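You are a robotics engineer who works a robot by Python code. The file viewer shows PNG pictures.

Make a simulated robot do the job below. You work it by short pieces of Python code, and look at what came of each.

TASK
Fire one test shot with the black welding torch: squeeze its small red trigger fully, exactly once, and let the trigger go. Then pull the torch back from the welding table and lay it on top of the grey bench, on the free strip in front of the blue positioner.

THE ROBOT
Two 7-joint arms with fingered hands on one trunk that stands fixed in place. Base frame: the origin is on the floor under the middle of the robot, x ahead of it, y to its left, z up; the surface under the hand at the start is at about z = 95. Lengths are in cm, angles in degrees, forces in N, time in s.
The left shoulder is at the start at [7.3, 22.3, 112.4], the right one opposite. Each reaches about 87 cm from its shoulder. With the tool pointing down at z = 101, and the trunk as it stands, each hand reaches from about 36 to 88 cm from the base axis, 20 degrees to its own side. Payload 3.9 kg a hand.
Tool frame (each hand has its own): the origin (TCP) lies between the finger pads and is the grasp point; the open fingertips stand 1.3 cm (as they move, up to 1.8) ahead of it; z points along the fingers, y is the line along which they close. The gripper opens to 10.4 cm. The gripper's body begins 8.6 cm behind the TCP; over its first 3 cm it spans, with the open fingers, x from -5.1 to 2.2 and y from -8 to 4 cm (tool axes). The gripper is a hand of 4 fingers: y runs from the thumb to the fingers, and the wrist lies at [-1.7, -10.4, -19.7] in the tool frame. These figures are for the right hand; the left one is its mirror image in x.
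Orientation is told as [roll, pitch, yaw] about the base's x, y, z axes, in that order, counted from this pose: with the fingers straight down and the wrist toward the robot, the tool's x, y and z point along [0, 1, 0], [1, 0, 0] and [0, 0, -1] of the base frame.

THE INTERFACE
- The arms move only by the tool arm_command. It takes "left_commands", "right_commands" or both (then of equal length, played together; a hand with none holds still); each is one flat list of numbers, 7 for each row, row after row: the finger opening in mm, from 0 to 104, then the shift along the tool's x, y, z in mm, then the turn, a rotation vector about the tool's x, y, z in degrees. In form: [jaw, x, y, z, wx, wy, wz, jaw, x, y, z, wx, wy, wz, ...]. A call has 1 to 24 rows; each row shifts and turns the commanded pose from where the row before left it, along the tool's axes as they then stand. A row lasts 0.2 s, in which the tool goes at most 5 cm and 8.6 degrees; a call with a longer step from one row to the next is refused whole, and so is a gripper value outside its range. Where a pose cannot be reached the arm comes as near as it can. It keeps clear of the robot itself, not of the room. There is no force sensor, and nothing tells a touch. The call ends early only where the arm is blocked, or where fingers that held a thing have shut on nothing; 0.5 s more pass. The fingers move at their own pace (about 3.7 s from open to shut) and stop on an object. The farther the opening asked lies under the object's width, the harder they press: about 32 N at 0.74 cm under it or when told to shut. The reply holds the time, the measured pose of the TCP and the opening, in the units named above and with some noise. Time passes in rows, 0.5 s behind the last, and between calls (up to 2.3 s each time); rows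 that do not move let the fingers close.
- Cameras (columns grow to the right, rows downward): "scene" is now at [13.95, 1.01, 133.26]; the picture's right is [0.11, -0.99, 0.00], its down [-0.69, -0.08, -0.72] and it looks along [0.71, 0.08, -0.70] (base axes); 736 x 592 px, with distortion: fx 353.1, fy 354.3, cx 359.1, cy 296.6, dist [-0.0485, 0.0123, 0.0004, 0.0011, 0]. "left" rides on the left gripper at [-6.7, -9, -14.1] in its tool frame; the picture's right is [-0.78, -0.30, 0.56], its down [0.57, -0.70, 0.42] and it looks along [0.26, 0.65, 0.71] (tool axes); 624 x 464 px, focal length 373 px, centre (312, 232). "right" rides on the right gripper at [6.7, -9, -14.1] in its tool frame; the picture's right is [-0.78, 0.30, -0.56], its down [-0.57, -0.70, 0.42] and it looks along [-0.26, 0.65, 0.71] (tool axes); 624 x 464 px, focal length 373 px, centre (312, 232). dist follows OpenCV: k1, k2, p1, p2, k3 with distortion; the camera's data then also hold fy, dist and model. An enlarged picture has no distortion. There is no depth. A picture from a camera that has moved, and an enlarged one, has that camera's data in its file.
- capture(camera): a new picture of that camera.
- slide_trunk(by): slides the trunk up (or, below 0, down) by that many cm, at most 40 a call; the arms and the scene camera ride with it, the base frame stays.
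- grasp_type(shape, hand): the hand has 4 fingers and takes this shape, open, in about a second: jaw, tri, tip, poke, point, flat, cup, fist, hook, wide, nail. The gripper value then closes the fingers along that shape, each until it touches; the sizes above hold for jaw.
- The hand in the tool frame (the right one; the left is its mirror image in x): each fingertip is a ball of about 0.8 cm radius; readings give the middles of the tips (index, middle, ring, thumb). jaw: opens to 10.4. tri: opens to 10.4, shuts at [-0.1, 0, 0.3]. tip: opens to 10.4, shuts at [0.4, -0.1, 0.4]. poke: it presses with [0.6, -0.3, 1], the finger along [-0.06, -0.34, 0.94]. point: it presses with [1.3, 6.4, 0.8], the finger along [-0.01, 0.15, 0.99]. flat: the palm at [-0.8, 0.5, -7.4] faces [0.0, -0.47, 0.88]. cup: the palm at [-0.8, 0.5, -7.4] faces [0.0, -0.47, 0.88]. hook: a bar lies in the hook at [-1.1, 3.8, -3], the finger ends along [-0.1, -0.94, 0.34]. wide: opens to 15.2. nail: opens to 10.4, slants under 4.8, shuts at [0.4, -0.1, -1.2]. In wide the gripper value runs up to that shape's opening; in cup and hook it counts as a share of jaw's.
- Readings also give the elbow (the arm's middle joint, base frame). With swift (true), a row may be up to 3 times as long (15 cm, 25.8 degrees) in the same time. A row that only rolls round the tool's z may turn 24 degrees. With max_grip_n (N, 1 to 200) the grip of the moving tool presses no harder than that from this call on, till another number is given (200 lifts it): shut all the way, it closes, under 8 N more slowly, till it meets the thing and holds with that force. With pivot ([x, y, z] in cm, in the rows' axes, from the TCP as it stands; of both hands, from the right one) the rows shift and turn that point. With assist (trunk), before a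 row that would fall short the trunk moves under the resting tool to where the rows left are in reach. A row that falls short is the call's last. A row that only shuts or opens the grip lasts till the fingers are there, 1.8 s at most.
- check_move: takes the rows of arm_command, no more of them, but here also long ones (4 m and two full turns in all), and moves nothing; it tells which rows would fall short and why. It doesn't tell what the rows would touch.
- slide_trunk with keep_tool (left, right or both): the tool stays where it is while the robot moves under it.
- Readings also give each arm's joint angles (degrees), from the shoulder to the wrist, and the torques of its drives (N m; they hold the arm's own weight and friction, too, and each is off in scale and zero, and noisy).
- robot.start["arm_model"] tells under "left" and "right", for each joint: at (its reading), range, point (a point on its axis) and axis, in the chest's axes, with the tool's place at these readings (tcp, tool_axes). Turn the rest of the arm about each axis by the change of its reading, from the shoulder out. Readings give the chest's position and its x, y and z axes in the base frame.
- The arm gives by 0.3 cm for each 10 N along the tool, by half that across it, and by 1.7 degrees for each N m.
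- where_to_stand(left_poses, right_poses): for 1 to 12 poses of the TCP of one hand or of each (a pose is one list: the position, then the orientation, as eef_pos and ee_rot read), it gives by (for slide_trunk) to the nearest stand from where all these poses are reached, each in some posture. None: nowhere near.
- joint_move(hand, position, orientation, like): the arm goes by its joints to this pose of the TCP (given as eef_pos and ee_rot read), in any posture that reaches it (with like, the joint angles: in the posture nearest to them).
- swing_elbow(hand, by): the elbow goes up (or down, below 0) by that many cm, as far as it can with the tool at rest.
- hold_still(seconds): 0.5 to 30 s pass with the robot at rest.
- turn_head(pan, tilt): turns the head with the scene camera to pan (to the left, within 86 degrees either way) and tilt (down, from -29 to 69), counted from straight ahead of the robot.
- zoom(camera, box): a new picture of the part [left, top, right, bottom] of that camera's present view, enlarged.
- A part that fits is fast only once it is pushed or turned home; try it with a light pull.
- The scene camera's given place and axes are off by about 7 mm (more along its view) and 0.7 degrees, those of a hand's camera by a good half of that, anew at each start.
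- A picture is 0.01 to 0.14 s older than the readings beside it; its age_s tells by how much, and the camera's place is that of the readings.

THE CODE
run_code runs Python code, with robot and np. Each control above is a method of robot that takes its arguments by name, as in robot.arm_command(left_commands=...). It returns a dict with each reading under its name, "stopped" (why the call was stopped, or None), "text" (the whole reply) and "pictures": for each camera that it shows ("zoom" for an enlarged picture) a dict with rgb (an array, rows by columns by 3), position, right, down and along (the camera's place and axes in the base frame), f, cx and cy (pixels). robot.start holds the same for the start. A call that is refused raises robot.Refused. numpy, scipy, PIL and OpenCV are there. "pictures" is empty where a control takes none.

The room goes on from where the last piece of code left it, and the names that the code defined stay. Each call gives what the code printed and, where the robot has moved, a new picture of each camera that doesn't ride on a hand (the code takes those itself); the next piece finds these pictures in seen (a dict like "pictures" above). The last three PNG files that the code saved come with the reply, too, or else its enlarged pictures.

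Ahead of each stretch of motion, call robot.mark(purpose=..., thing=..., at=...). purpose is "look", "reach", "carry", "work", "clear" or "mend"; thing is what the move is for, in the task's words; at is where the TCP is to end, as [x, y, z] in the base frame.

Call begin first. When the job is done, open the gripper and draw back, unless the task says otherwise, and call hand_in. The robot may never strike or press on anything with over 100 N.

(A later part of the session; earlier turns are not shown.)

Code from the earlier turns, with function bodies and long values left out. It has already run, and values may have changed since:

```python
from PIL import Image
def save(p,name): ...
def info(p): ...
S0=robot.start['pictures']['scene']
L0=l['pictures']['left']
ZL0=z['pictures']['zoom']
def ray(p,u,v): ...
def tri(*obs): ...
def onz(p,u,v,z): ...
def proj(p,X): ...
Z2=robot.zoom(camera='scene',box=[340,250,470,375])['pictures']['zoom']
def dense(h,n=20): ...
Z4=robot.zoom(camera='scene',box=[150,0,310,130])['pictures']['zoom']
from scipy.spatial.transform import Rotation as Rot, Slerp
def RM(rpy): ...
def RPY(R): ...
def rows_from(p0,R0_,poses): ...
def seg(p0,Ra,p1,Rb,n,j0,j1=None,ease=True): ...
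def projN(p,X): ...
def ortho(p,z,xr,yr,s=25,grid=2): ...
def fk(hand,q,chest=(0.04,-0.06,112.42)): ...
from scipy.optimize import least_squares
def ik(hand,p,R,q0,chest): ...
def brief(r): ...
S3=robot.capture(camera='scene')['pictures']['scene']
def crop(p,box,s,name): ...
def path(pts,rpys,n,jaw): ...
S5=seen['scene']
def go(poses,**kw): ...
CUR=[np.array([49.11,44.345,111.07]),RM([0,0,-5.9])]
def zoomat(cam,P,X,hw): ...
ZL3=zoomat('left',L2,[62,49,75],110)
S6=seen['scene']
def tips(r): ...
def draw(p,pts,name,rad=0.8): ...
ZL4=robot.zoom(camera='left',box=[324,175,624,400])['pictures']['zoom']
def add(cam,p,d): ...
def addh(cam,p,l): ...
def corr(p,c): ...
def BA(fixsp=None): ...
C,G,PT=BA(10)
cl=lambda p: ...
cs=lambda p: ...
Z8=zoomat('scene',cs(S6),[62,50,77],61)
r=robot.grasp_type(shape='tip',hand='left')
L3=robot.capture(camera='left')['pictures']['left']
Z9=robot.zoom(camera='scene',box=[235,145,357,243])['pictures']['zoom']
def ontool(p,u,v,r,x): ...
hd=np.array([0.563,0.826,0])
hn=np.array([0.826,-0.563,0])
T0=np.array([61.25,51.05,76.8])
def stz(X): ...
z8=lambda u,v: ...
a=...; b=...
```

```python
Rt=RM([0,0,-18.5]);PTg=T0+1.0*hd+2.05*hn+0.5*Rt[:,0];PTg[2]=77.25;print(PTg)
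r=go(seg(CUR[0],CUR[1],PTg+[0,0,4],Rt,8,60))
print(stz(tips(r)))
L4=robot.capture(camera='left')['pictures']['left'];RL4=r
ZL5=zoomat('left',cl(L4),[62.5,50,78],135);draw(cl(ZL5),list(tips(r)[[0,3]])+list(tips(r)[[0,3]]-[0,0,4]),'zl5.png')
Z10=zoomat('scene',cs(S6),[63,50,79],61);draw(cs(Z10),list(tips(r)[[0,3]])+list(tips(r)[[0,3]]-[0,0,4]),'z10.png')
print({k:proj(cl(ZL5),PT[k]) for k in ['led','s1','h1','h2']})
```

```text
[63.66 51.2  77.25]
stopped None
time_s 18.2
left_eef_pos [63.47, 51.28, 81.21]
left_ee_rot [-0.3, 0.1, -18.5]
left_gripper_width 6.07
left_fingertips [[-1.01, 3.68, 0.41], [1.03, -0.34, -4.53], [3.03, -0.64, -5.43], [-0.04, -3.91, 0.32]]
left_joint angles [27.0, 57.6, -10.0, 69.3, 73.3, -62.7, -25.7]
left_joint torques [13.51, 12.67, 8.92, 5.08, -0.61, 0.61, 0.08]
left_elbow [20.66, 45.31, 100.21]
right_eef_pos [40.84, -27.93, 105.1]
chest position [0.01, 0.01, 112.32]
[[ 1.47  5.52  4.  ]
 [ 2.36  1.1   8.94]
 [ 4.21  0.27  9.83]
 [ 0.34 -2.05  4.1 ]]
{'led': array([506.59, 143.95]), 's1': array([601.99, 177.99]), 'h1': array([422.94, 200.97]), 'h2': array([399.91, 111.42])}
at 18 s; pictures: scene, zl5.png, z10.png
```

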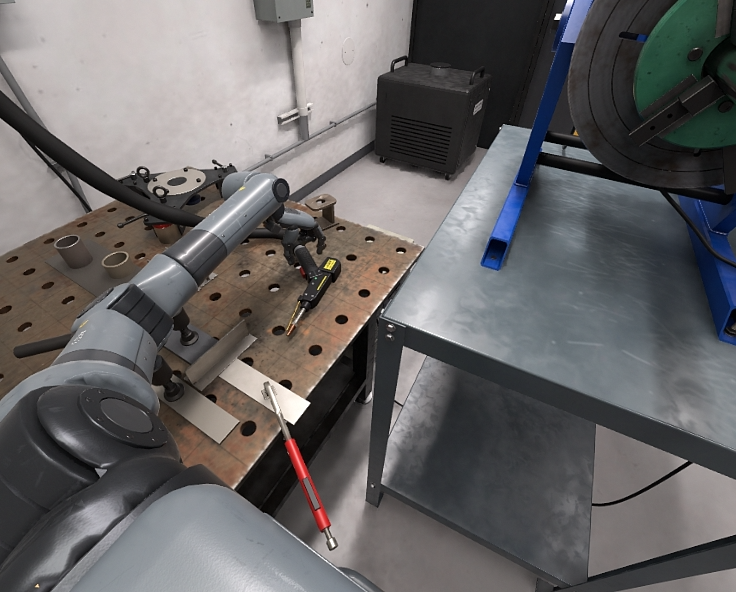

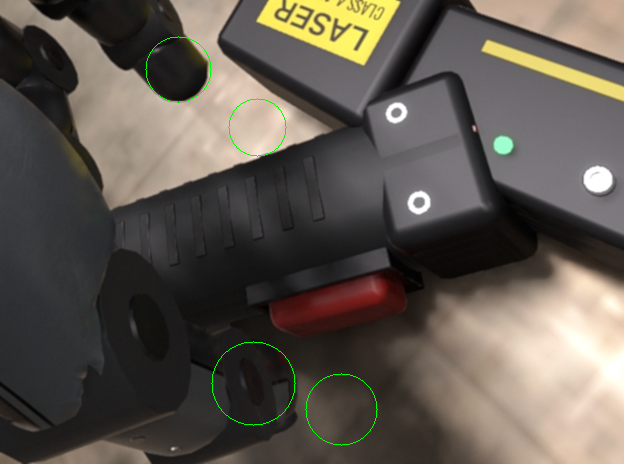

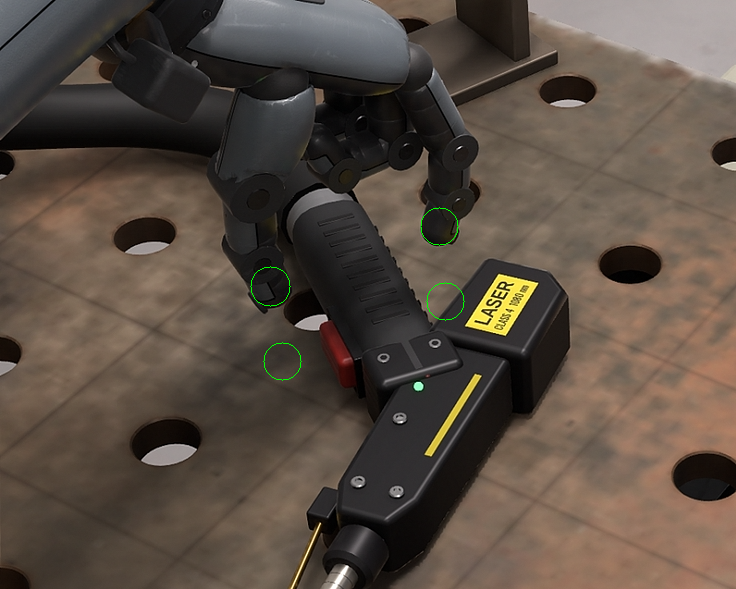

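```python
PT2=PTg+0.2*hn+[0,0,0.03]
r=go(seg(CUR[0],CUR[1],PT2,Rt,5,60))
print(stz(tips(r)))
L5=robot.capture(camera='left')['pictures']['left']
ZL6=zoomat('left',cl(L5),[62.5,50,78],135);save(ZL6,'zl6.png')
Z11=zoomat('scene',cs(S6),[63,50,79],61);crop(Z11,(200,170,520,450),3,'z11.png')
print({k:proj(cl(ZL6),PT[k]) for k in ['led','s1','h1','h2']})
```

```text
stopped None
time_s 19.6
left_eef_pos [63.64, 51.3, 77.15]
left_ee_rot [-0.4, -0.1, -18.3]
left_gripper_width 5.97
left_fingertips [[-1.05, 3.58, 0.39], [1.03, -0.34, -4.53], [3.03, -0.64, -5.43], [-0.04, -3.91, 0.32]]
left_joint angles [27.0, 54.4, -11.3, 65.0, 72.6, -59.2, -28.8]
left_joint torques [12.64, 12.05, 7.9, 6.33, -0.09, 0.46, 0.11]
left_elbow [21.25, 43.98, 99.1]
right_eef_pos [40.96, -27.77, 105.11]
chest position [-0.0, 0.06, 112.32]
[[ 1.53  5.56 -0.03]
 [ 2.48  1.21  4.87]
 [ 4.32  0.37  5.76]
 [ 0.44 -1.91  0.02]]
{'led': array([534.72, 119.98]), 's1': array([644.73, 154.11]), 'h1': array([435.48, 188.75]), 'h2': array([414.11,  87.8 ])}
at 20 s; pictures: scene, zl6.png, z11.png
```

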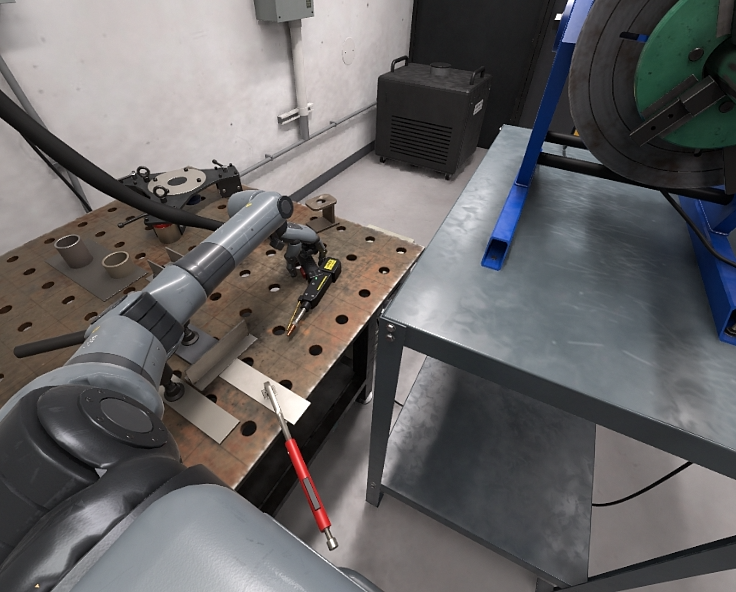

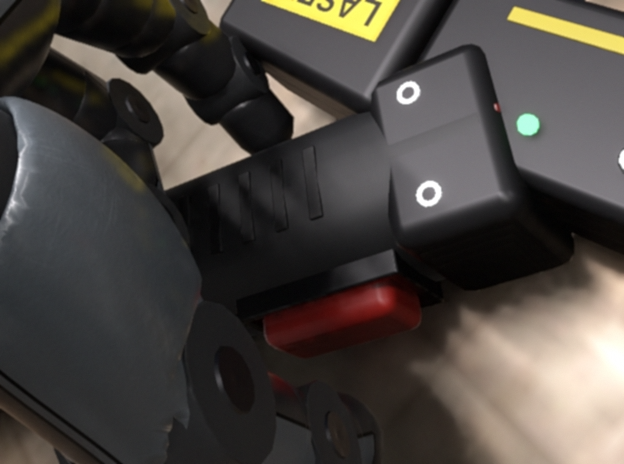

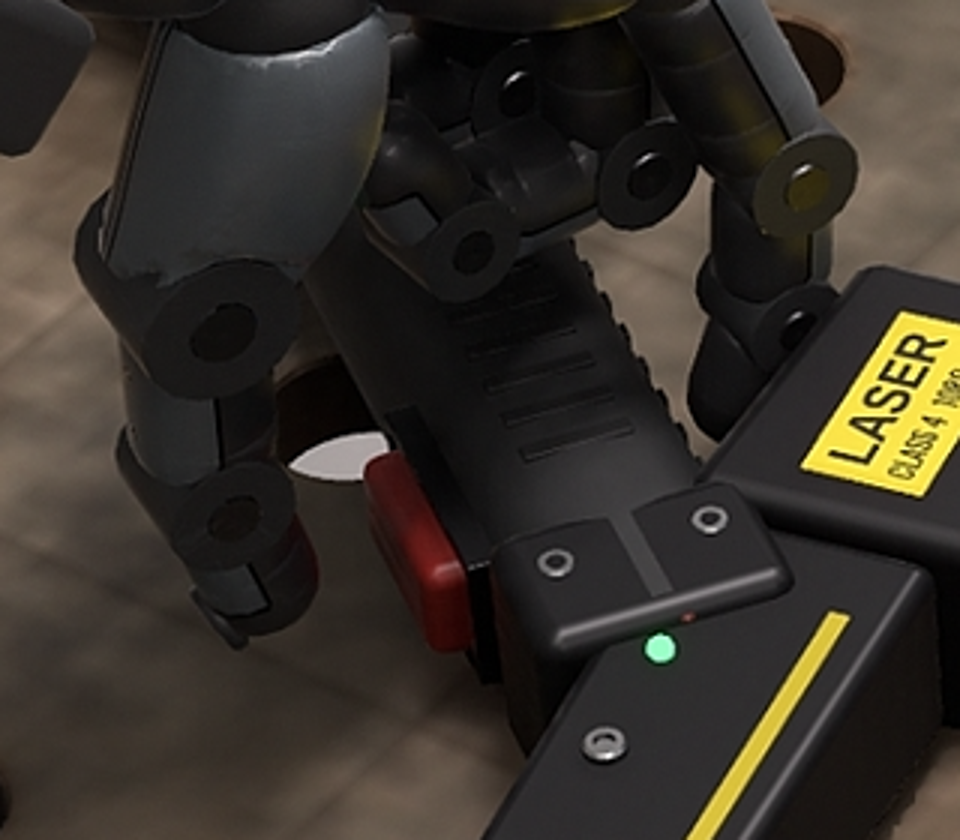

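```python
robot.mark(purpose='work',thing='red trigger of the black welding torch',at=[float(x) for x in PT2])
r=go([(0,CUR[0],CUR[1])],max_grip_n=16)
print(stz(tips(r)))
L6=robot.capture(camera='left')['pictures']['left']
ZL7=zoomat('left',cl(L5),[62.5,50,78],135);save(ZL7,'zl7.png')
Z12=zoomat('scene',cs(S6),[63,50,79],61);crop(Z12,(200,170,520,450),3,'z12.png')
```

```text
stopped None
time_s 21.3
left_eef_pos [63.71, 51.14, 77.25]
left_ee_rot [-0.4, -0.1, -18.3]
left_gripper_width 3.43
left_fingertips [[-0.87, 2.32, 0.4], [1.18, -0.44, -4.98], [3.04, -0.71, -5.77], [0.05, -2.66, 0.33]]
left_joint angles [27.2, 54.3, -11.4, 64.8, 72.5, -59.1, -28.6]
left_joint torques [12.35, 14.51, 8.24, 5.44, -0.91, 0.35, -0.01]
left_elbow [21.28, 44.04, 98.63]
right_eef_pos [41.07, -27.89, 105.07]
chest position [0.02, 0.01, 112.32]
[[ 1.26  4.45  0.06]
 [ 2.5   1.22  5.42]
 [ 4.22  0.44  6.2 ]
 [ 0.77 -0.59  0.12]]
at 21 s; pictures: scene, zl7.png, z12.png
```

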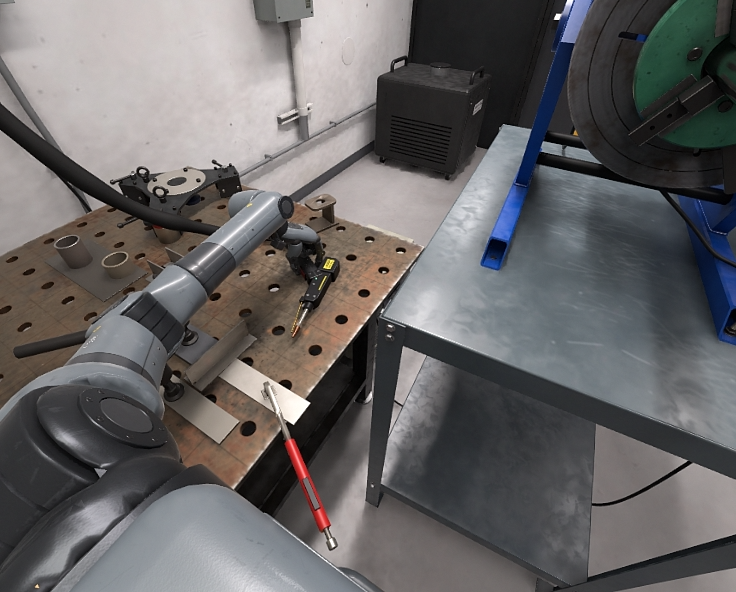

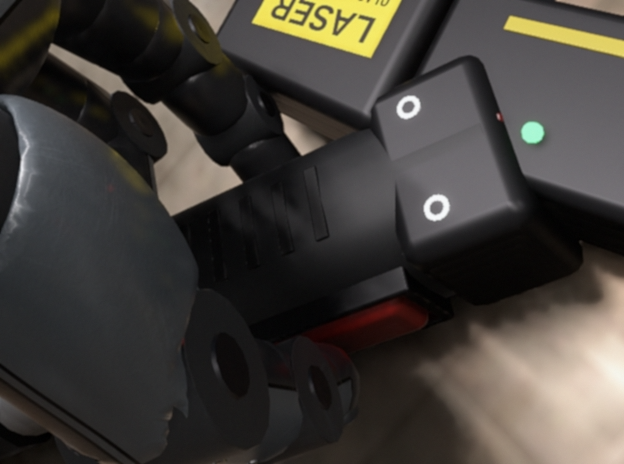

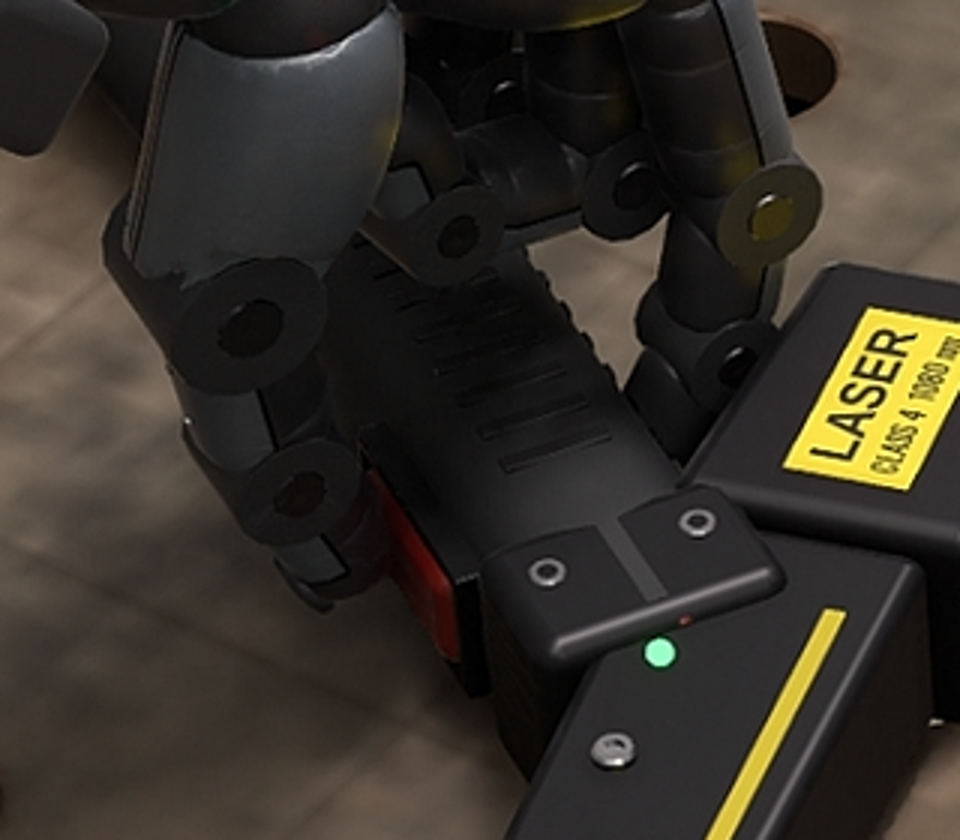

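```python
ZA=zoomat('left',cl(L6),T0-0.8*hd+0.3*hn,52);save(ZA,'za.png')
r=go([(0,CUR[0],CUR[1])],max_grip_n=24)
print(stz(tips(r)))
ZB=zoomat('left',cl(L6),T0-0.8*hd+0.3*hn,52);save(ZB,'zb.png')
Z13=zoomat('scene',cs(S6),[63,50,79],61);crop(Z13,(200,170,520,450),3,'z13.png')
```

```text
stopped None
time_s 22.0
left_eef_pos [63.68, 51.14, 77.25]
left_ee_rot [-0.5, 0.0, -18.1]
left_gripper_width 3.15
left_fingertips [[-0.87, 2.32, 0.4], [1.11, -0.21, -5.62], [3.03, -0.53, -6.43], [0.02, -2.75, 0.18]]
left_joint angles [27.1, 54.3, -11.4, 65.0, 72.4, -59.1, -28.6]
left_joint torques [12.13, 15.09, 9.15, 5.33, -1.09, 0.61, -0.09]
left_elbow [21.28, 44.04, 98.63]
right_eef_pos [41.07, -27.9, 105.07]
chest position [0.02, -0.01, 112.32]
[[ 1.25  4.43  0.06]
 [ 2.5   1.43  6.06]
 [ 4.26  0.59  6.85]
 [ 0.69 -0.69  0.27]]
at 22 s; pictures: scene, za.png, zb.png, z13.png
```

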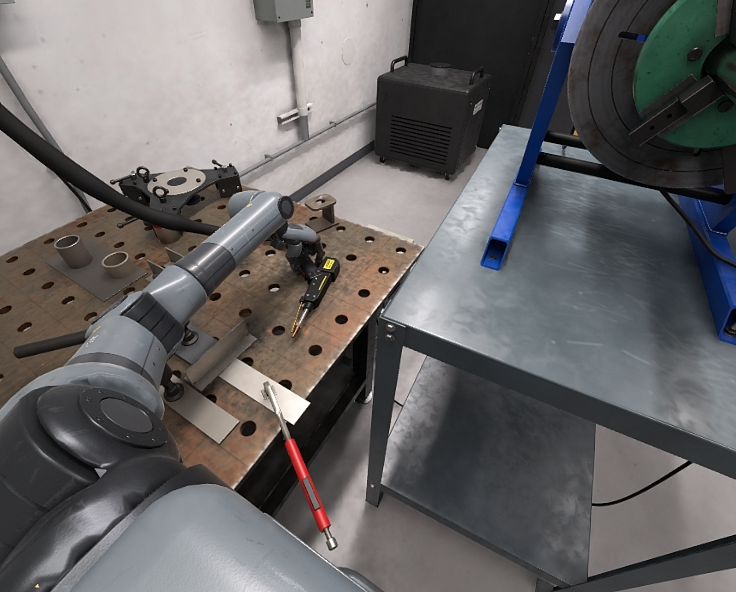

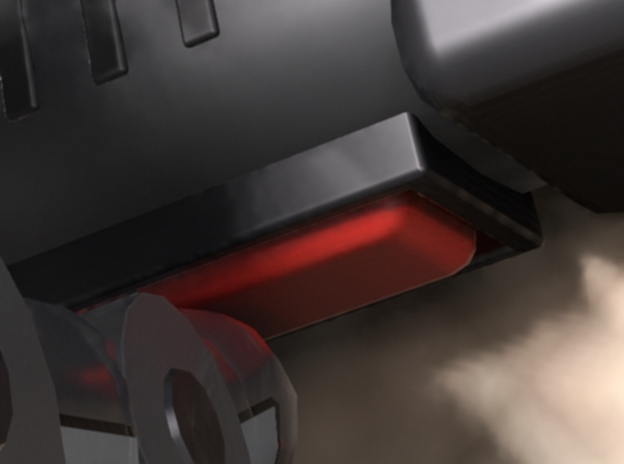

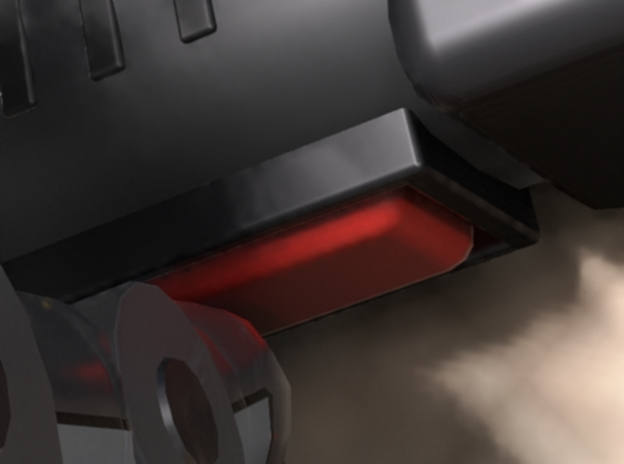

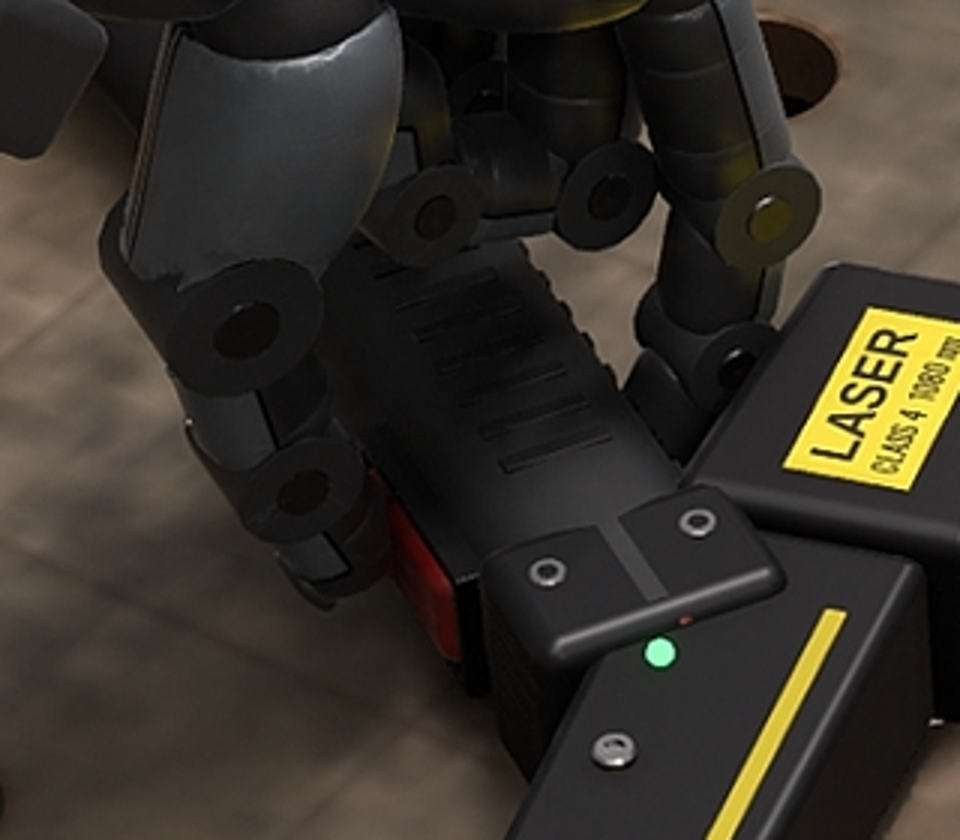

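```python
UP=CUR[0]-0.7*hn+0.3*hd+[0,0,4.5]
robot.mark(purpose='clear',thing='red trigger of the black welding torch',at=[float(x) for x in UP])
r=go([(52,CUR[0],CUR[1])])
print(stz(tips(r)))
ZL8=zoomat('left',cl(L5),[62.5,50,78],135);save(ZL8,'zl8.png')
Z14=zoomat('scene',cs(S6),[63,50,79],61);crop(Z14,(200,170,520,450),3,'z14.png')
```

```text
stopped None
time_s 23.7
left_eef_pos [63.47, 51.33, 77.17]
left_ee_rot [-0.4, 0.1, -18.3]
left_gripper_width 5.44
left_fingertips [[-0.93, 3.58, 0.39], [1.04, -0.43, -4.6], [2.96, -0.69, -5.39], [-0.04, -3.41, 0.32]]
left_joint angles [27.1, 54.4, -11.3, 64.8, 72.6, -59.3, -29.0]
left_joint torques [14.72, 11.58, 7.86, 6.74, 0.06, 0.79, 0.17]
left_elbow [21.22, 44.14, 98.84]
right_eef_pos [41.03, -27.85, 105.11]
chest position [-0.03, 0.06, 112.32]
[[ 1.57  5.37 -0.02]
 [ 2.4   0.98  4.96]
 [ 4.17  0.2   5.74]
 [ 0.5  -1.59  0.06]]
at 24 s; pictures: scene, zl8.png, z14.png
```

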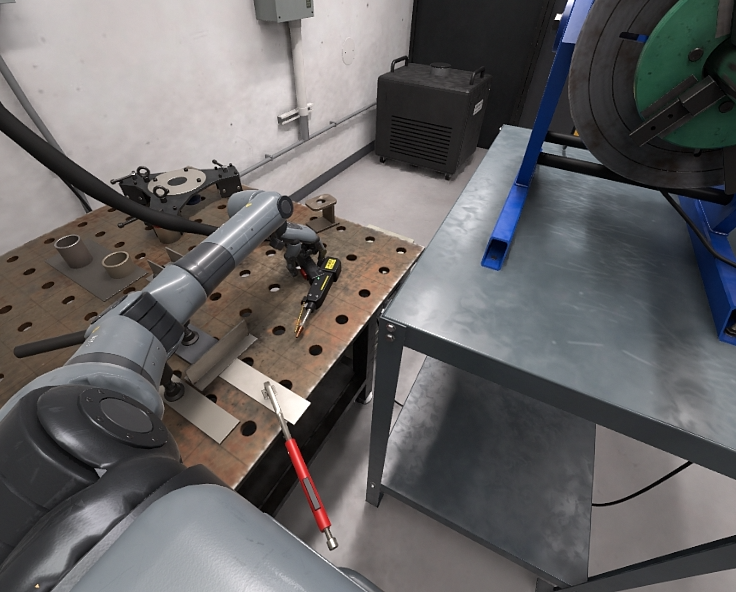

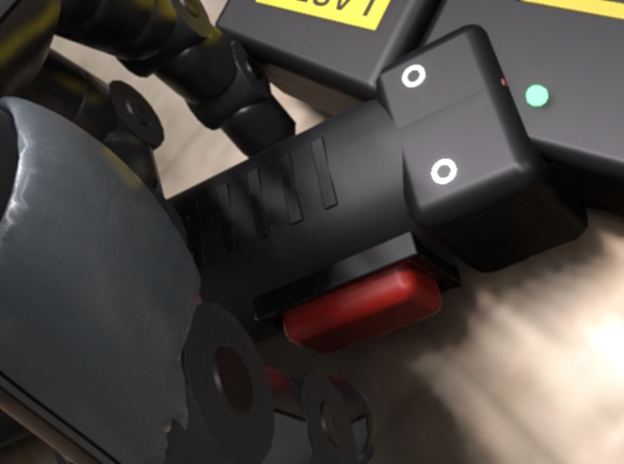

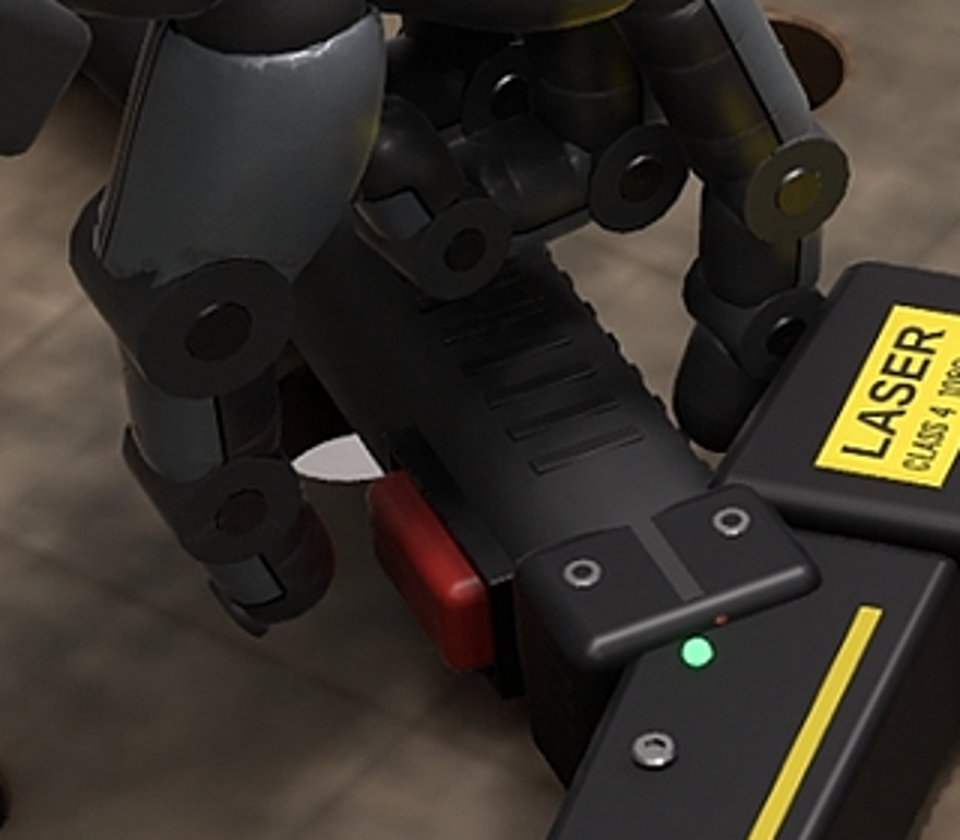

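```python
def fitpose(obs,x0=np.zeros(6),planar=False):
    c=PT['led']
    def tf(x):
        if planar: x=x*np.array([1,1,0,0,0,1])
        Rm=Rot.from_euler('xyz',x[3:],degrees=True).as_matrix();return lambda X:(np.array(X)-c)@Rm.T+c+x[:3]
    def f(x):
        T=tf(x);return np.concatenate([(projN(p,T(PT[k]))-uv)/p['f']*1000 for p,d in obs for k,uv in d.items()])
    s=least_squares(f,x0);print('pose',s.x,'rms mrad',np.sqrt(np.mean(s.fun**2)));return s.x,tf(s.x)
cz=lambda u,v:(200+u/3,170+v/3)
xp,TF=fitpose([(cs(Z14),dict(led=cz(696,652),s1=cz(653,749),h1=cz(582,572),h2=cz(731,521))),(cl(ZL8),dict(led=(537.5,95.5),h1=(444,171.5),h2=(413.5,76))),(cs(seen['scene']),dict(tip=(296.5,338)))],planar=True)
bd=PT['y1']-PT['y2'];bd[2]=0;bd/=np.linalg.norm(bd);bn=np.array([bd[1],-bd[0],0]);print(bd,np.degrees(np.arctan2(bd[1],bd[0])))
B0=np.array([58.24,45.17,76.85])
for nm,X in dict(inner1=(58.5,46.35),inner2=(55,45.5),outer1=(62,43.6),outer2=(55,42.1),blockcorner=(59.3,46.9),blockc2=(60.5,48.9),rear=(63.7,43.2),rear2=(68,44),wire=(54.6,46.1),trig=(60.3,49.9),ring=(68,57.3),tip=PT['tip'][:2]).items():
    v=np.r_[X,76.85]-B0;print(nm,round(v@bd,2),round(v@bn,2))
```

```text
pose [ 0.23 -0.52  0.    0.    0.    4.84] rms mrad 0.6031133470788816
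[0.98 0.21 0.  ] 12.39449734997142
inner1 0.51 -1.1
inner2 -3.09 -1.02
outer1 3.34 2.34
outer2 -3.82 2.3
blockcorner 1.41 -1.46
blockc2 3.01 -3.16
rear 4.91 3.1
rear2 9.28 3.24
wire -3.36 -1.69
trig 3.03 -4.18
ring 12.14 -9.75
tip -15.01 0.74
at 24 s; pictures: none, as the robot has not moved
```

```python
GP=TF(B0+0.2*bd+0.65*bn);GP[2]=77.1;gy=12.39+xp[5]-90;print(GP,gy)
HV=GP+[0,0,5.5]
P=path([CUR[0],CUR[0]-0.2*hn+0.2*hd+[0,0,3.2],(CUR[0]*0.7+GP*0.3)+[0,0,5.6],HV],[[0,0,-18.5],[0,0,-18.5],[0,0,-34],[0,0,gy]],15,lambda s:52 if s<0.2 else 80)
rows=np.array(rows_from(*CUR,P)).reshape(-1,7);print(np.linalg.norm(rows[:,4:],axis=1).max())
cm=robot.check_move(left_commands=rows_from(*CUR,P+[(60,GP,RM([0,0,gy]))]))['text'];print(cm)
assert cm.startswith('every')
robot.mark(purpose='reach',thing='black welding torch',at=[float(x) for x in GP])
r=go(P)
r=robot.grasp_type(shape='jaw',hand='left');brief(r)
L7=robot.capture(camera='left')['pictures']['left'];draw(cl(L7),[TF(PT[k]) for k in PT],'l7.png',rad=0.3)
Z15=zoomat('scene',cs(S6),[58,46,80],90);save(Z15,'z15.png')
print('foot',tri((cs(S0),351,257),(cs(S3),500,271),(cs(S5),268,379),(cl(L0),604,54)))
```

```text
[58.91 43.93 77.1 ] -72.77342262659286
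7.702508742848838
every row is in reach
left fingertips at the last pose, as now bent (base frame): [[58.9, 40.4, 76.6], [59.7, 44.7, 81.6], [61.5, 45.6, 82.4], [57.8, 47.3, 76.7]]
stopped None
time_s 27.2
left_eef_pos [58.89, 43.96, 82.45]
left_ee_rot [-0.1, -0.1, -72.6]
left_gripper_width 7.91
left_fingertips [[-1.1, 4.67, 0.32], [1.04, -0.43, -4.6], [2.96, -0.69, -5.39], [-0.02, -4.85, 0.22]]
left_joint angles [34.8, 56.6, -12.2, 64.5, 92.8, -90.1, -74.2]
left_joint torques [14.09, 11.92, 8.59, 5.6, -0.18, 0.18, 0.08]
left_elbow [23.7, 44.36, 101.97]
right_eef_pos [41.04, -27.93, 105.07]
chest position [-0.0, 0.02, 112.32]
stopped None
time_s 28.1
left_eef_pos [58.91, 43.94, 82.45]
left_ee_rot [-0.2, -0.1, -72.5]
left_gripper_width 9.14
left_fingertips [[-1.18, 5.41, 0.45], [1.15, 5.3, 0.39], [3.35, 5.12, 0.26], [-0.01, -5.98, 0.12]]
left_joint angles [34.9, 56.5, -12.2, 64.5, 92.8, -90.0, -74.1]
left_joint torques [13.86, 11.96, 8.25, 5.0, 0.0, 0.12, 0.09]
left_elbow [23.7, 44.36, 101.97]
right_eef_pos [41.05, -27.93, 105.07]
chest position [-0.0, 0.01, 112.32]
foot (array([66.89,  8.13, 92.68]), [0.42, 0.48, 0.03, 0.86])
at 28 s; pictures: scene, l7.png, z15.png
```

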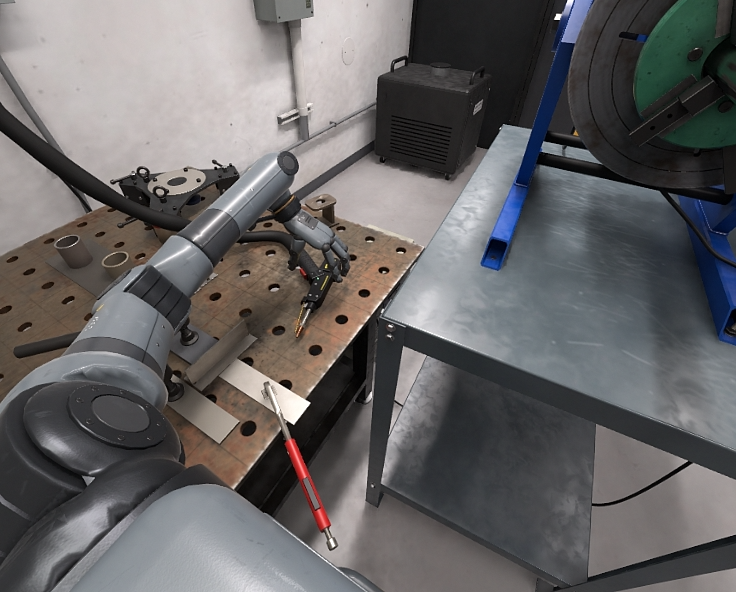

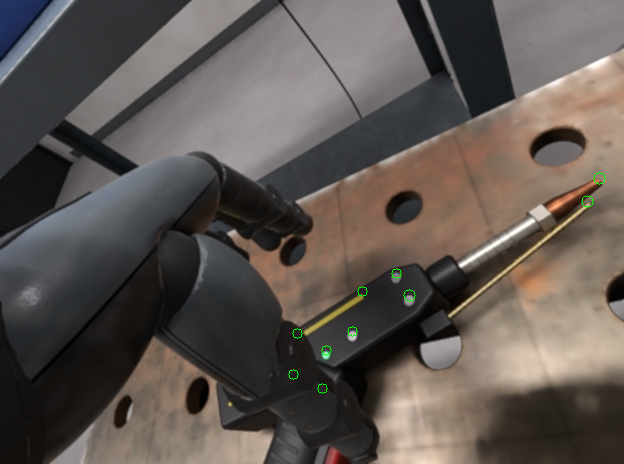

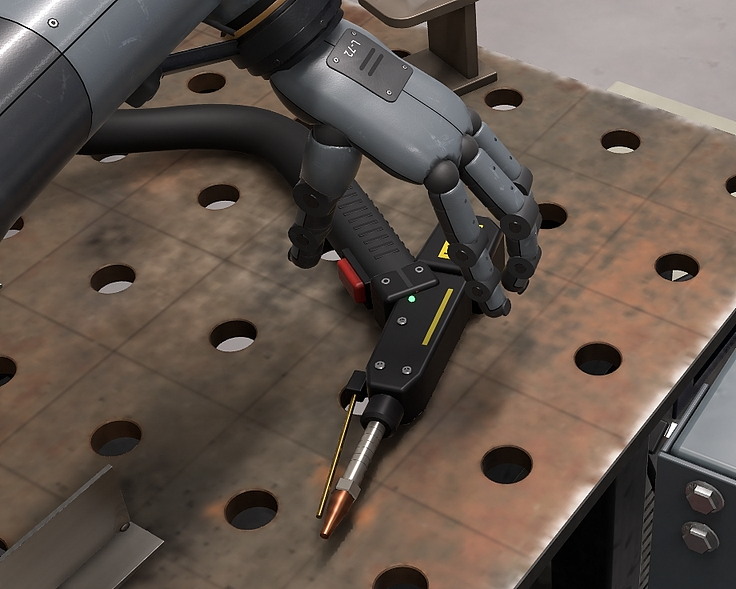

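```python
GP2=GP+[0,0.1,0.05]
r=go(seg(CUR[0],CUR[1],GP2,CUR[1],6,56),max_grip_n=40)
assert not r['stopped']
r=go([(0,CUR[0],CUR[1])],max_grip_n=40)
RG=r
L8=robot.capture(camera='left')['pictures']['left'];save(L8,'l8.png')
Z16=zoomat('scene',cs(S6),[58,46,80],70);save(Z16,'z16.png')
Z17=robot.zoom(camera='scene',box=[0,90,300,330])['pictures']['zoom'];save(Z17,'z17.png')
```

```text
stopped None
time_s 30.2
left_eef_pos [58.89, 44.16, 77.01]
left_ee_rot [-0.2, -0.1, -72.5]
left_gripper_width 5.64
left_fingertips [[-0.97, 3.63, 0.46], [1.1, 3.54, 0.4], [3.23, 3.68, -0.02], [0.02, -3.71, 0.3]]
left_joint angles [34.6, 52.5, -14.0, 58.1, 90.4, -86.6, -79.9]
left_joint torques [13.92, 12.26, 7.71, 5.28, 0.03, 0.08, 0.15]
left_elbow [24.24, 43.04, 100.18]
right_eef_pos [40.9, -27.95, 105.21]
chest position [0.02, 0.01, 112.32]
stopped None
time_s 32.9
left_eef_pos [58.87, 44.2, 76.99]
left_ee_rot [-0.2, -0.1, -72.6]
left_gripper_width 3.03
left_fingertips [[-0.88, 2.71, 0.42], [1.06, 2.66, 0.5], [3.19, 2.79, -0.02], [0.06, -1.87, 0.34]]
left_joint angles [34.6, 52.6, -14.0, 58.1, 90.4, -86.6, -79.9]
left_joint torques [15.14, 13.78, 8.83, 6.06, 0.14, -0.06, 0.18]
left_elbow [24.24, 43.04, 100.18]
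right_eef_pos [40.92, -27.91, 105.21]
chest position [0.03, 0.04, 112.32]
at 33 s; pictures: scene, l8.png, z16.png, z17.png
```

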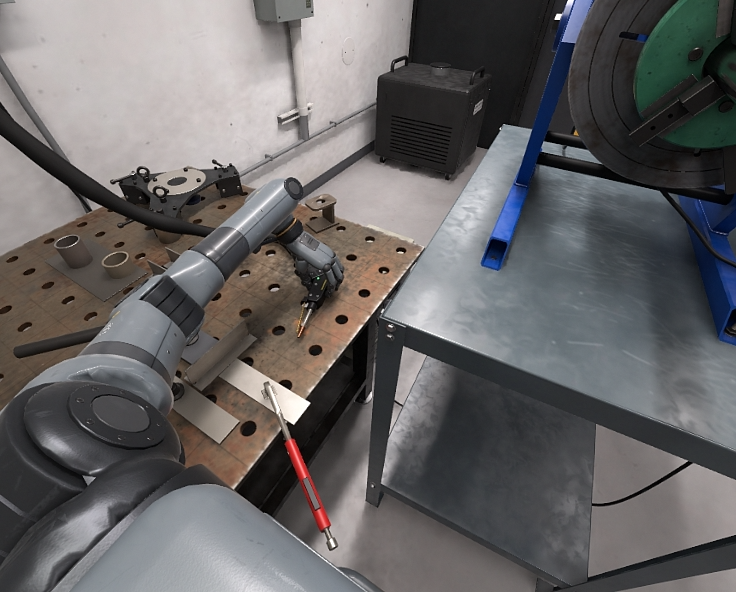

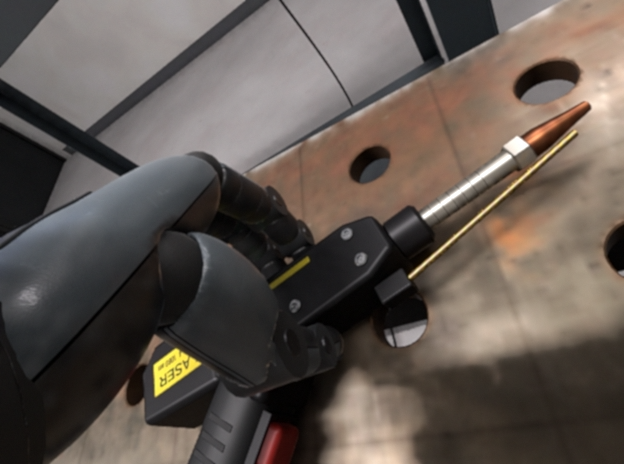

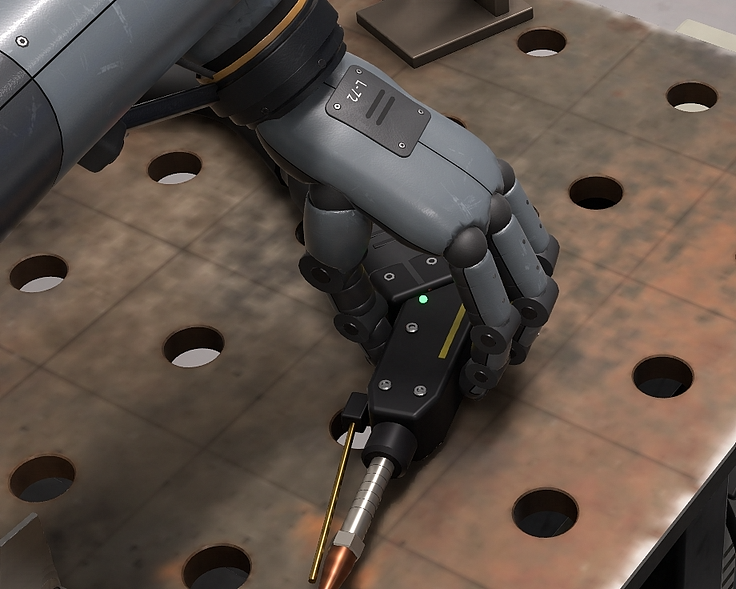

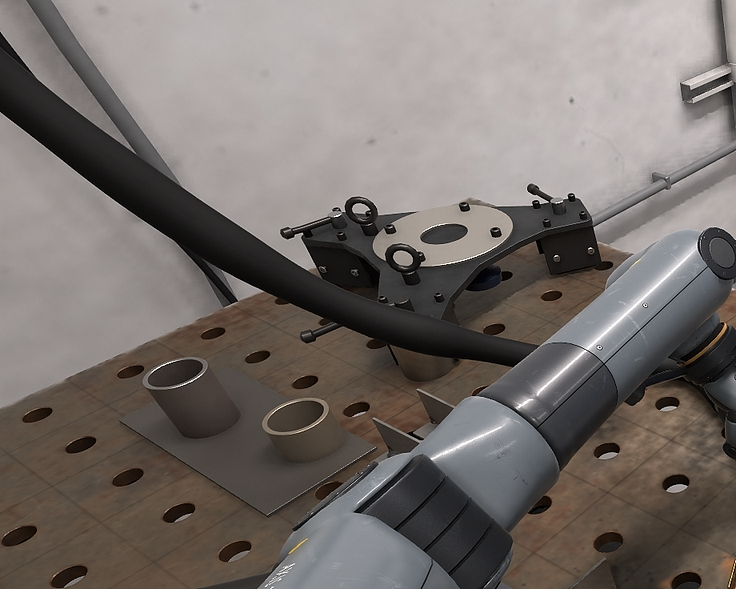

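```python
xg,TG=fitpose([(cs(Z16),dict(led=(423,299),s1=(412,327),s2=(385,385),s3=(420,391),h1=(389.5,276.5),h2=(431.5,261))),(cl(L8),dict(s1=(295,305),s2=(360.5,259),s3=(347,234),tip=(589,105),wire=(576,133)))])
def depthw(p,u,v,w,D=3.2):
    o,d=ray(p,u,v);return o+d*(p['f']*D/w)/(d@p['along'])
print(depthw(cs(Z2),330,115,59),depthw(cs(Z2),170,42,53),depthw(cs(Z17),480,347,30),depthw(cs(Z17),350,310,35),depthw(cs(Z17),200,225,42),depthw(cs(Z17),30,95,54),depthw(cs(Z4),450,540,70),depthw(cs(Z4),395,285,61))
robot.mark(purpose='carry',thing='black welding torch',at=[57,-2,95.5])
r=go(path([CUR[0],CUR[0]+[0,-0.5,4],[58.7,39,90]],[[0,0,gy],[0,0,gy+1],[0,0,-63]],9,0))
L9=robot.capture(camera='left')['pictures']['left'];save(L9,'l9.png')
Z18=robot.zoom(camera='scene',box=[120,120,440,380])['pictures']['zoom'];save(Z18,'z18.png')
```

```text
pose [ 0.26 -0.39 -0.1   1.41  1.45  5.89] rms mrad 0.8311561845125124
[64.95 55.32 82.44] [65.65 69.28 79.75] [52.77 78.23 85.07] [42.71 79.1  94.47] [ 35.44  78.83 105.68] [ 29.49  73.77 117.53] [ 17.42  80.81 169.45] [ 16.63  93.78 187.02]
stopped None
time_s 35.9
left_eef_pos [58.57, 39.06, 89.88]
left_ee_rot [-0.3, -0.3, -62.7]
left_gripper_width 2.78
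left_fingertips [[-0.85, 2.66, 0.23], [1.06, 2.66, 0.5], [3.05, 1.78, -0.11], [0.14, -2.01, 0.23]]
left_joint angles [29.3, 61.6, -7.3, 85.4, 93.5, -86.0, -50.0]
left_joint torques [17.03, 14.46, 11.99, 5.83, -0.03, 0.8, 0.01]
left_elbow [20.9, 46.38, 102.75]
right_eef_pos [40.92, -27.77, 105.2]
chest position [0.08, 0.12, 112.41]
at 36 s; pictures: scene, l9.png, z18.png
```

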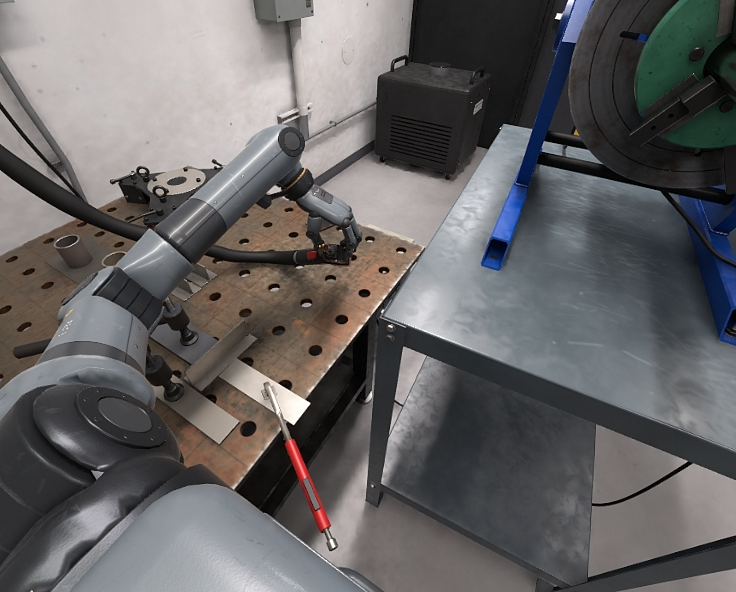

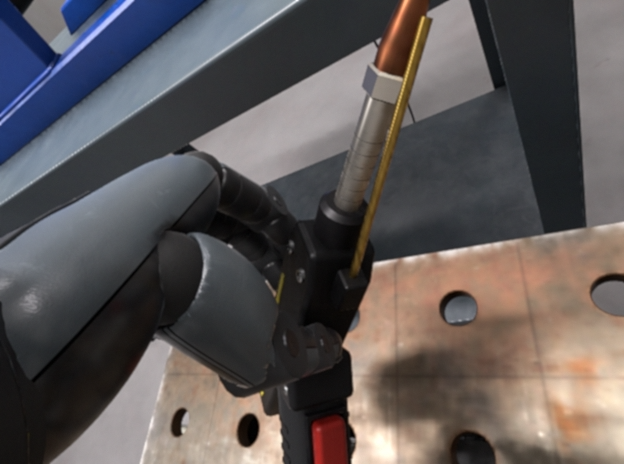

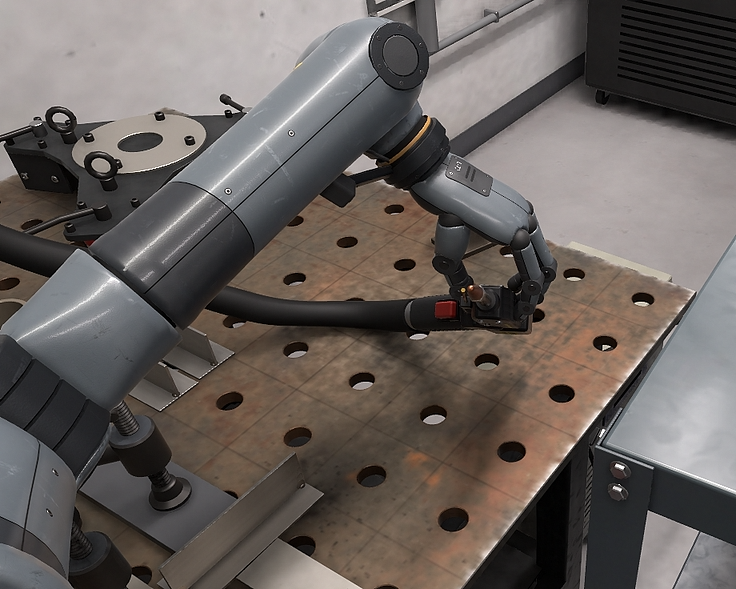

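```python
Z19=zoomat('scene',cs(S6),[59,41,89],61);crop(Z19,(200,150,540,430),3,'z19.png')
ZL9=robot.zoom(camera='left',box=[200,180,440,360])['pictures']['zoom'];draw(cl(ZL9),tips(r),'zl9.png')
ZL10=robot.zoom(camera='left',box=[200,284,440,464])['pictures']['zoom'];save(ZL10,'zl10.png')
```

```text
at 36 s; pictures: z19.png, zl9.png, zl10.png
```

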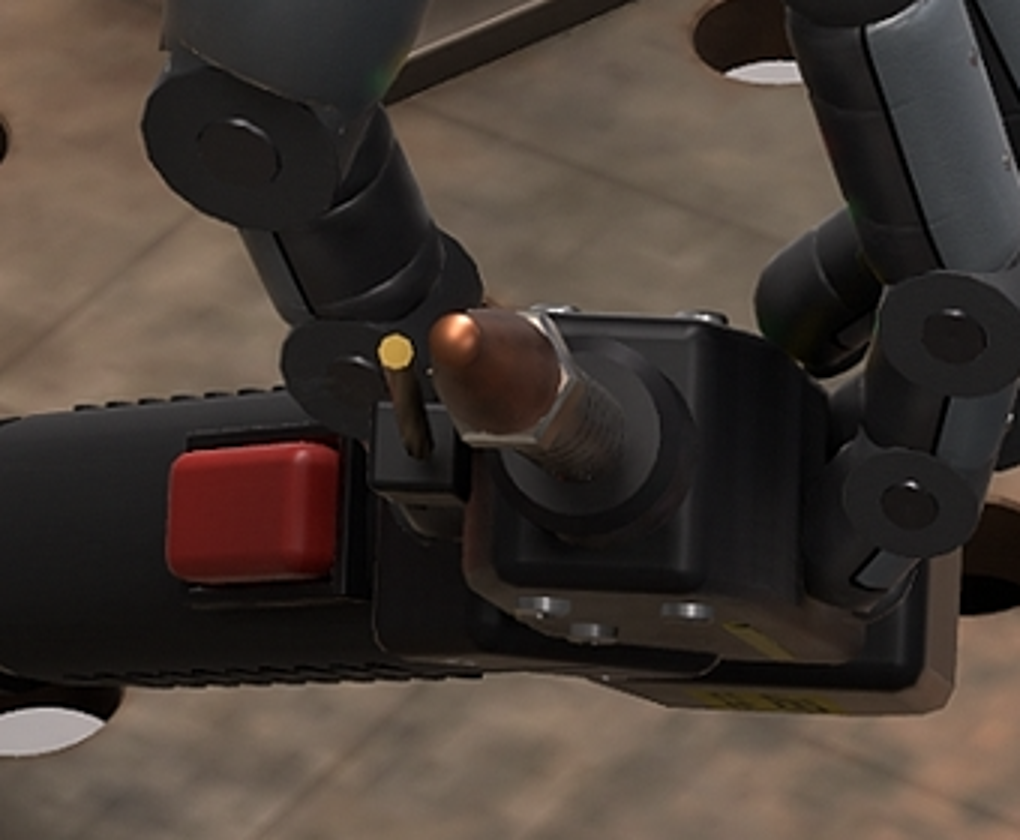

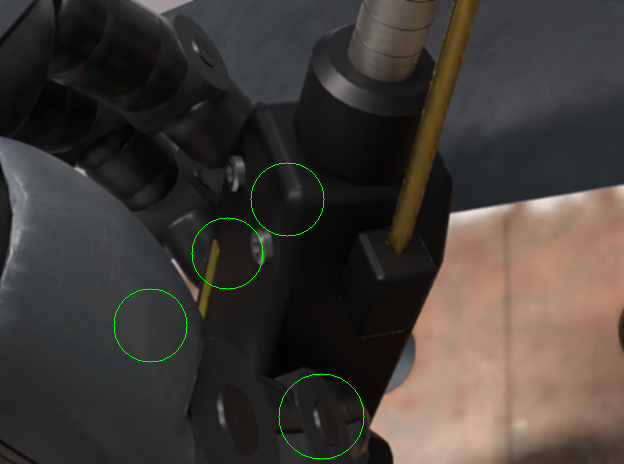

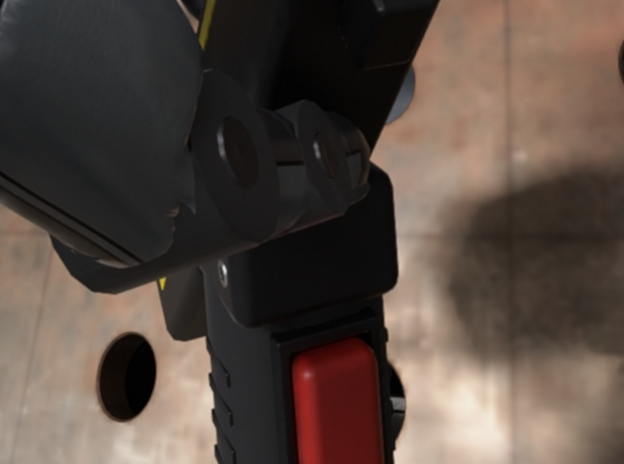

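```python
for k in ['s1','s2','s3']: PT[k+'b']=np.r_[PT[k][:2],2*76.85-PT[k][2]]
cz=lambda u,v:(200+u/3,150+v/3)
xl,TL=fitpose([(cs(Z19),dict(tip=cz(457,333),wire=cz(396,351),s2b=cz(543,611),s3b=cz(687,615),s1b=cz(592,637))),(cl(ZL9),dict(s2=(258,246),s3=(233,174),y2=(215,241))),(cl(ZL10),dict(h1=(222,272))),(cl(L9),dict(wire=(427,17)))],x0=np.array([0,-5,12,0,40,15.]))
def inbody(x,X):
    Rm=Rot.from_euler('xyz',x[3:],degrees=True).as_matrix();Y=(np.array(X)-PT['led']-x[:3])@Rm+PT['led']-B0
    return np.stack([Y@bd,Y@bn,Y[...,2]],-1)
print('at grip',inbody(xg,tips(RG)));print('now',inbody(xl,tips(r)))
KP=dict(rear=B0+10.3*bd+1*bn-[0,0,1.85],ring=np.array([68,57.3,75.3]),tip=PT['tip'],front=B0-5*bd+0.65*bn-[0,0,1.55])
print({k:TL(v) for k,v in KP.items()})
Rb=Rot.from_euler('xyz',xl[3:],degrees=True).as_matrix();Rh=RM(r['left_ee_rot'])
print('body axes in tool',Rh.T@Rb@bd,Rh.T@Rb@bn,'hand rpy for flat torch',RPY(Rb.T@Rh))
```

```text
pose [  0.44  -4.76  10.8  -12.66  41.58  10.36] rms mrad 1.8139636292807098
at grip [[-0.72  3.21 -0.13]
 [ 1.22  3.19 -0.18]
 [ 3.34  3.34  0.38]
 [ 0.29 -1.36 -0.18]]
now [[-0.89  3.26 -0.59]
 [ 0.7   3.28  0.51]
 [ 1.74  2.43  2.33]
 [-0.16 -1.4   0.17]]
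{'rear': array([64.5 , 41.59, 81.06]), 'ring': array([60.83, 51.79, 79.84]), 'tip': array([49.  , 34.03, 99.67]), 'front': array([54.56, 36.92, 91.73])}
body axes in tool [ 0.73 -0.    0.68] [ 0.01  1.   -0.01] hand rpy for flat torch [ 42.81   0.98 -77.61]
at 36 s; pictures: none, as the robot has not moved
```

```python
P=path([CUR[0],[58,33,101.5],[57,22,107.5],[56,5,107.5]],[[0,0,-63],[0,0,-55],[0,0,-45],[0,0,-33]],20,0)
cm=robot.check_move(left_commands=rows_from(*CUR,P+[(0,[57,0,104],RM([0,0,-30])),(0,[57,-2,100],RM([20,0,-30])),(0,[57.5,-3,95],RM([43,0,-30]))]))['text'];print(cm)
assert cm.startswith('every')
r=go(P)
L10=robot.capture(camera='left')['pictures']['left'];save(L10,'l10.png')
Z20=zoomat('scene',cs(S6),[57,8,103],130);save(Z20,'z20.png')
```

```text
every row is in reach
left fingertips at the last pose, as now bent (base frame): [[59.6, -4.6, 94.2], [60.4, -3.3, 95.5], [60.2, -1.9, 97.2], [56.0, -1.7, 94.8]]
stopped None
time_s 40.4
left_eef_pos [56.09, 5.15, 107.75]
left_ee_rot [0.8, 0.8, -33.1]
left_gripper_width 2.76
left_fingertips [[-0.9, 2.61, 0.39], [1.07, 2.87, 0.44], [3.08, 1.79, -0.02], [0.23, -1.96, 0.28]]
left_joint angles [63.7, 47.7, -34.3, 116.6, 66.1, -91.4, 35.9]
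left_joint torques [17.57, 2.98, 12.48, 2.99, -1.45, 2.11, 0.5]
left_elbow [33.22, 37.39, 108.64]
right_eef_pos [40.9, -27.78, 105.2]
chest position [0.06, 0.11, 112.41]
at 40 s; pictures: scene, l10.png, z20.png
```

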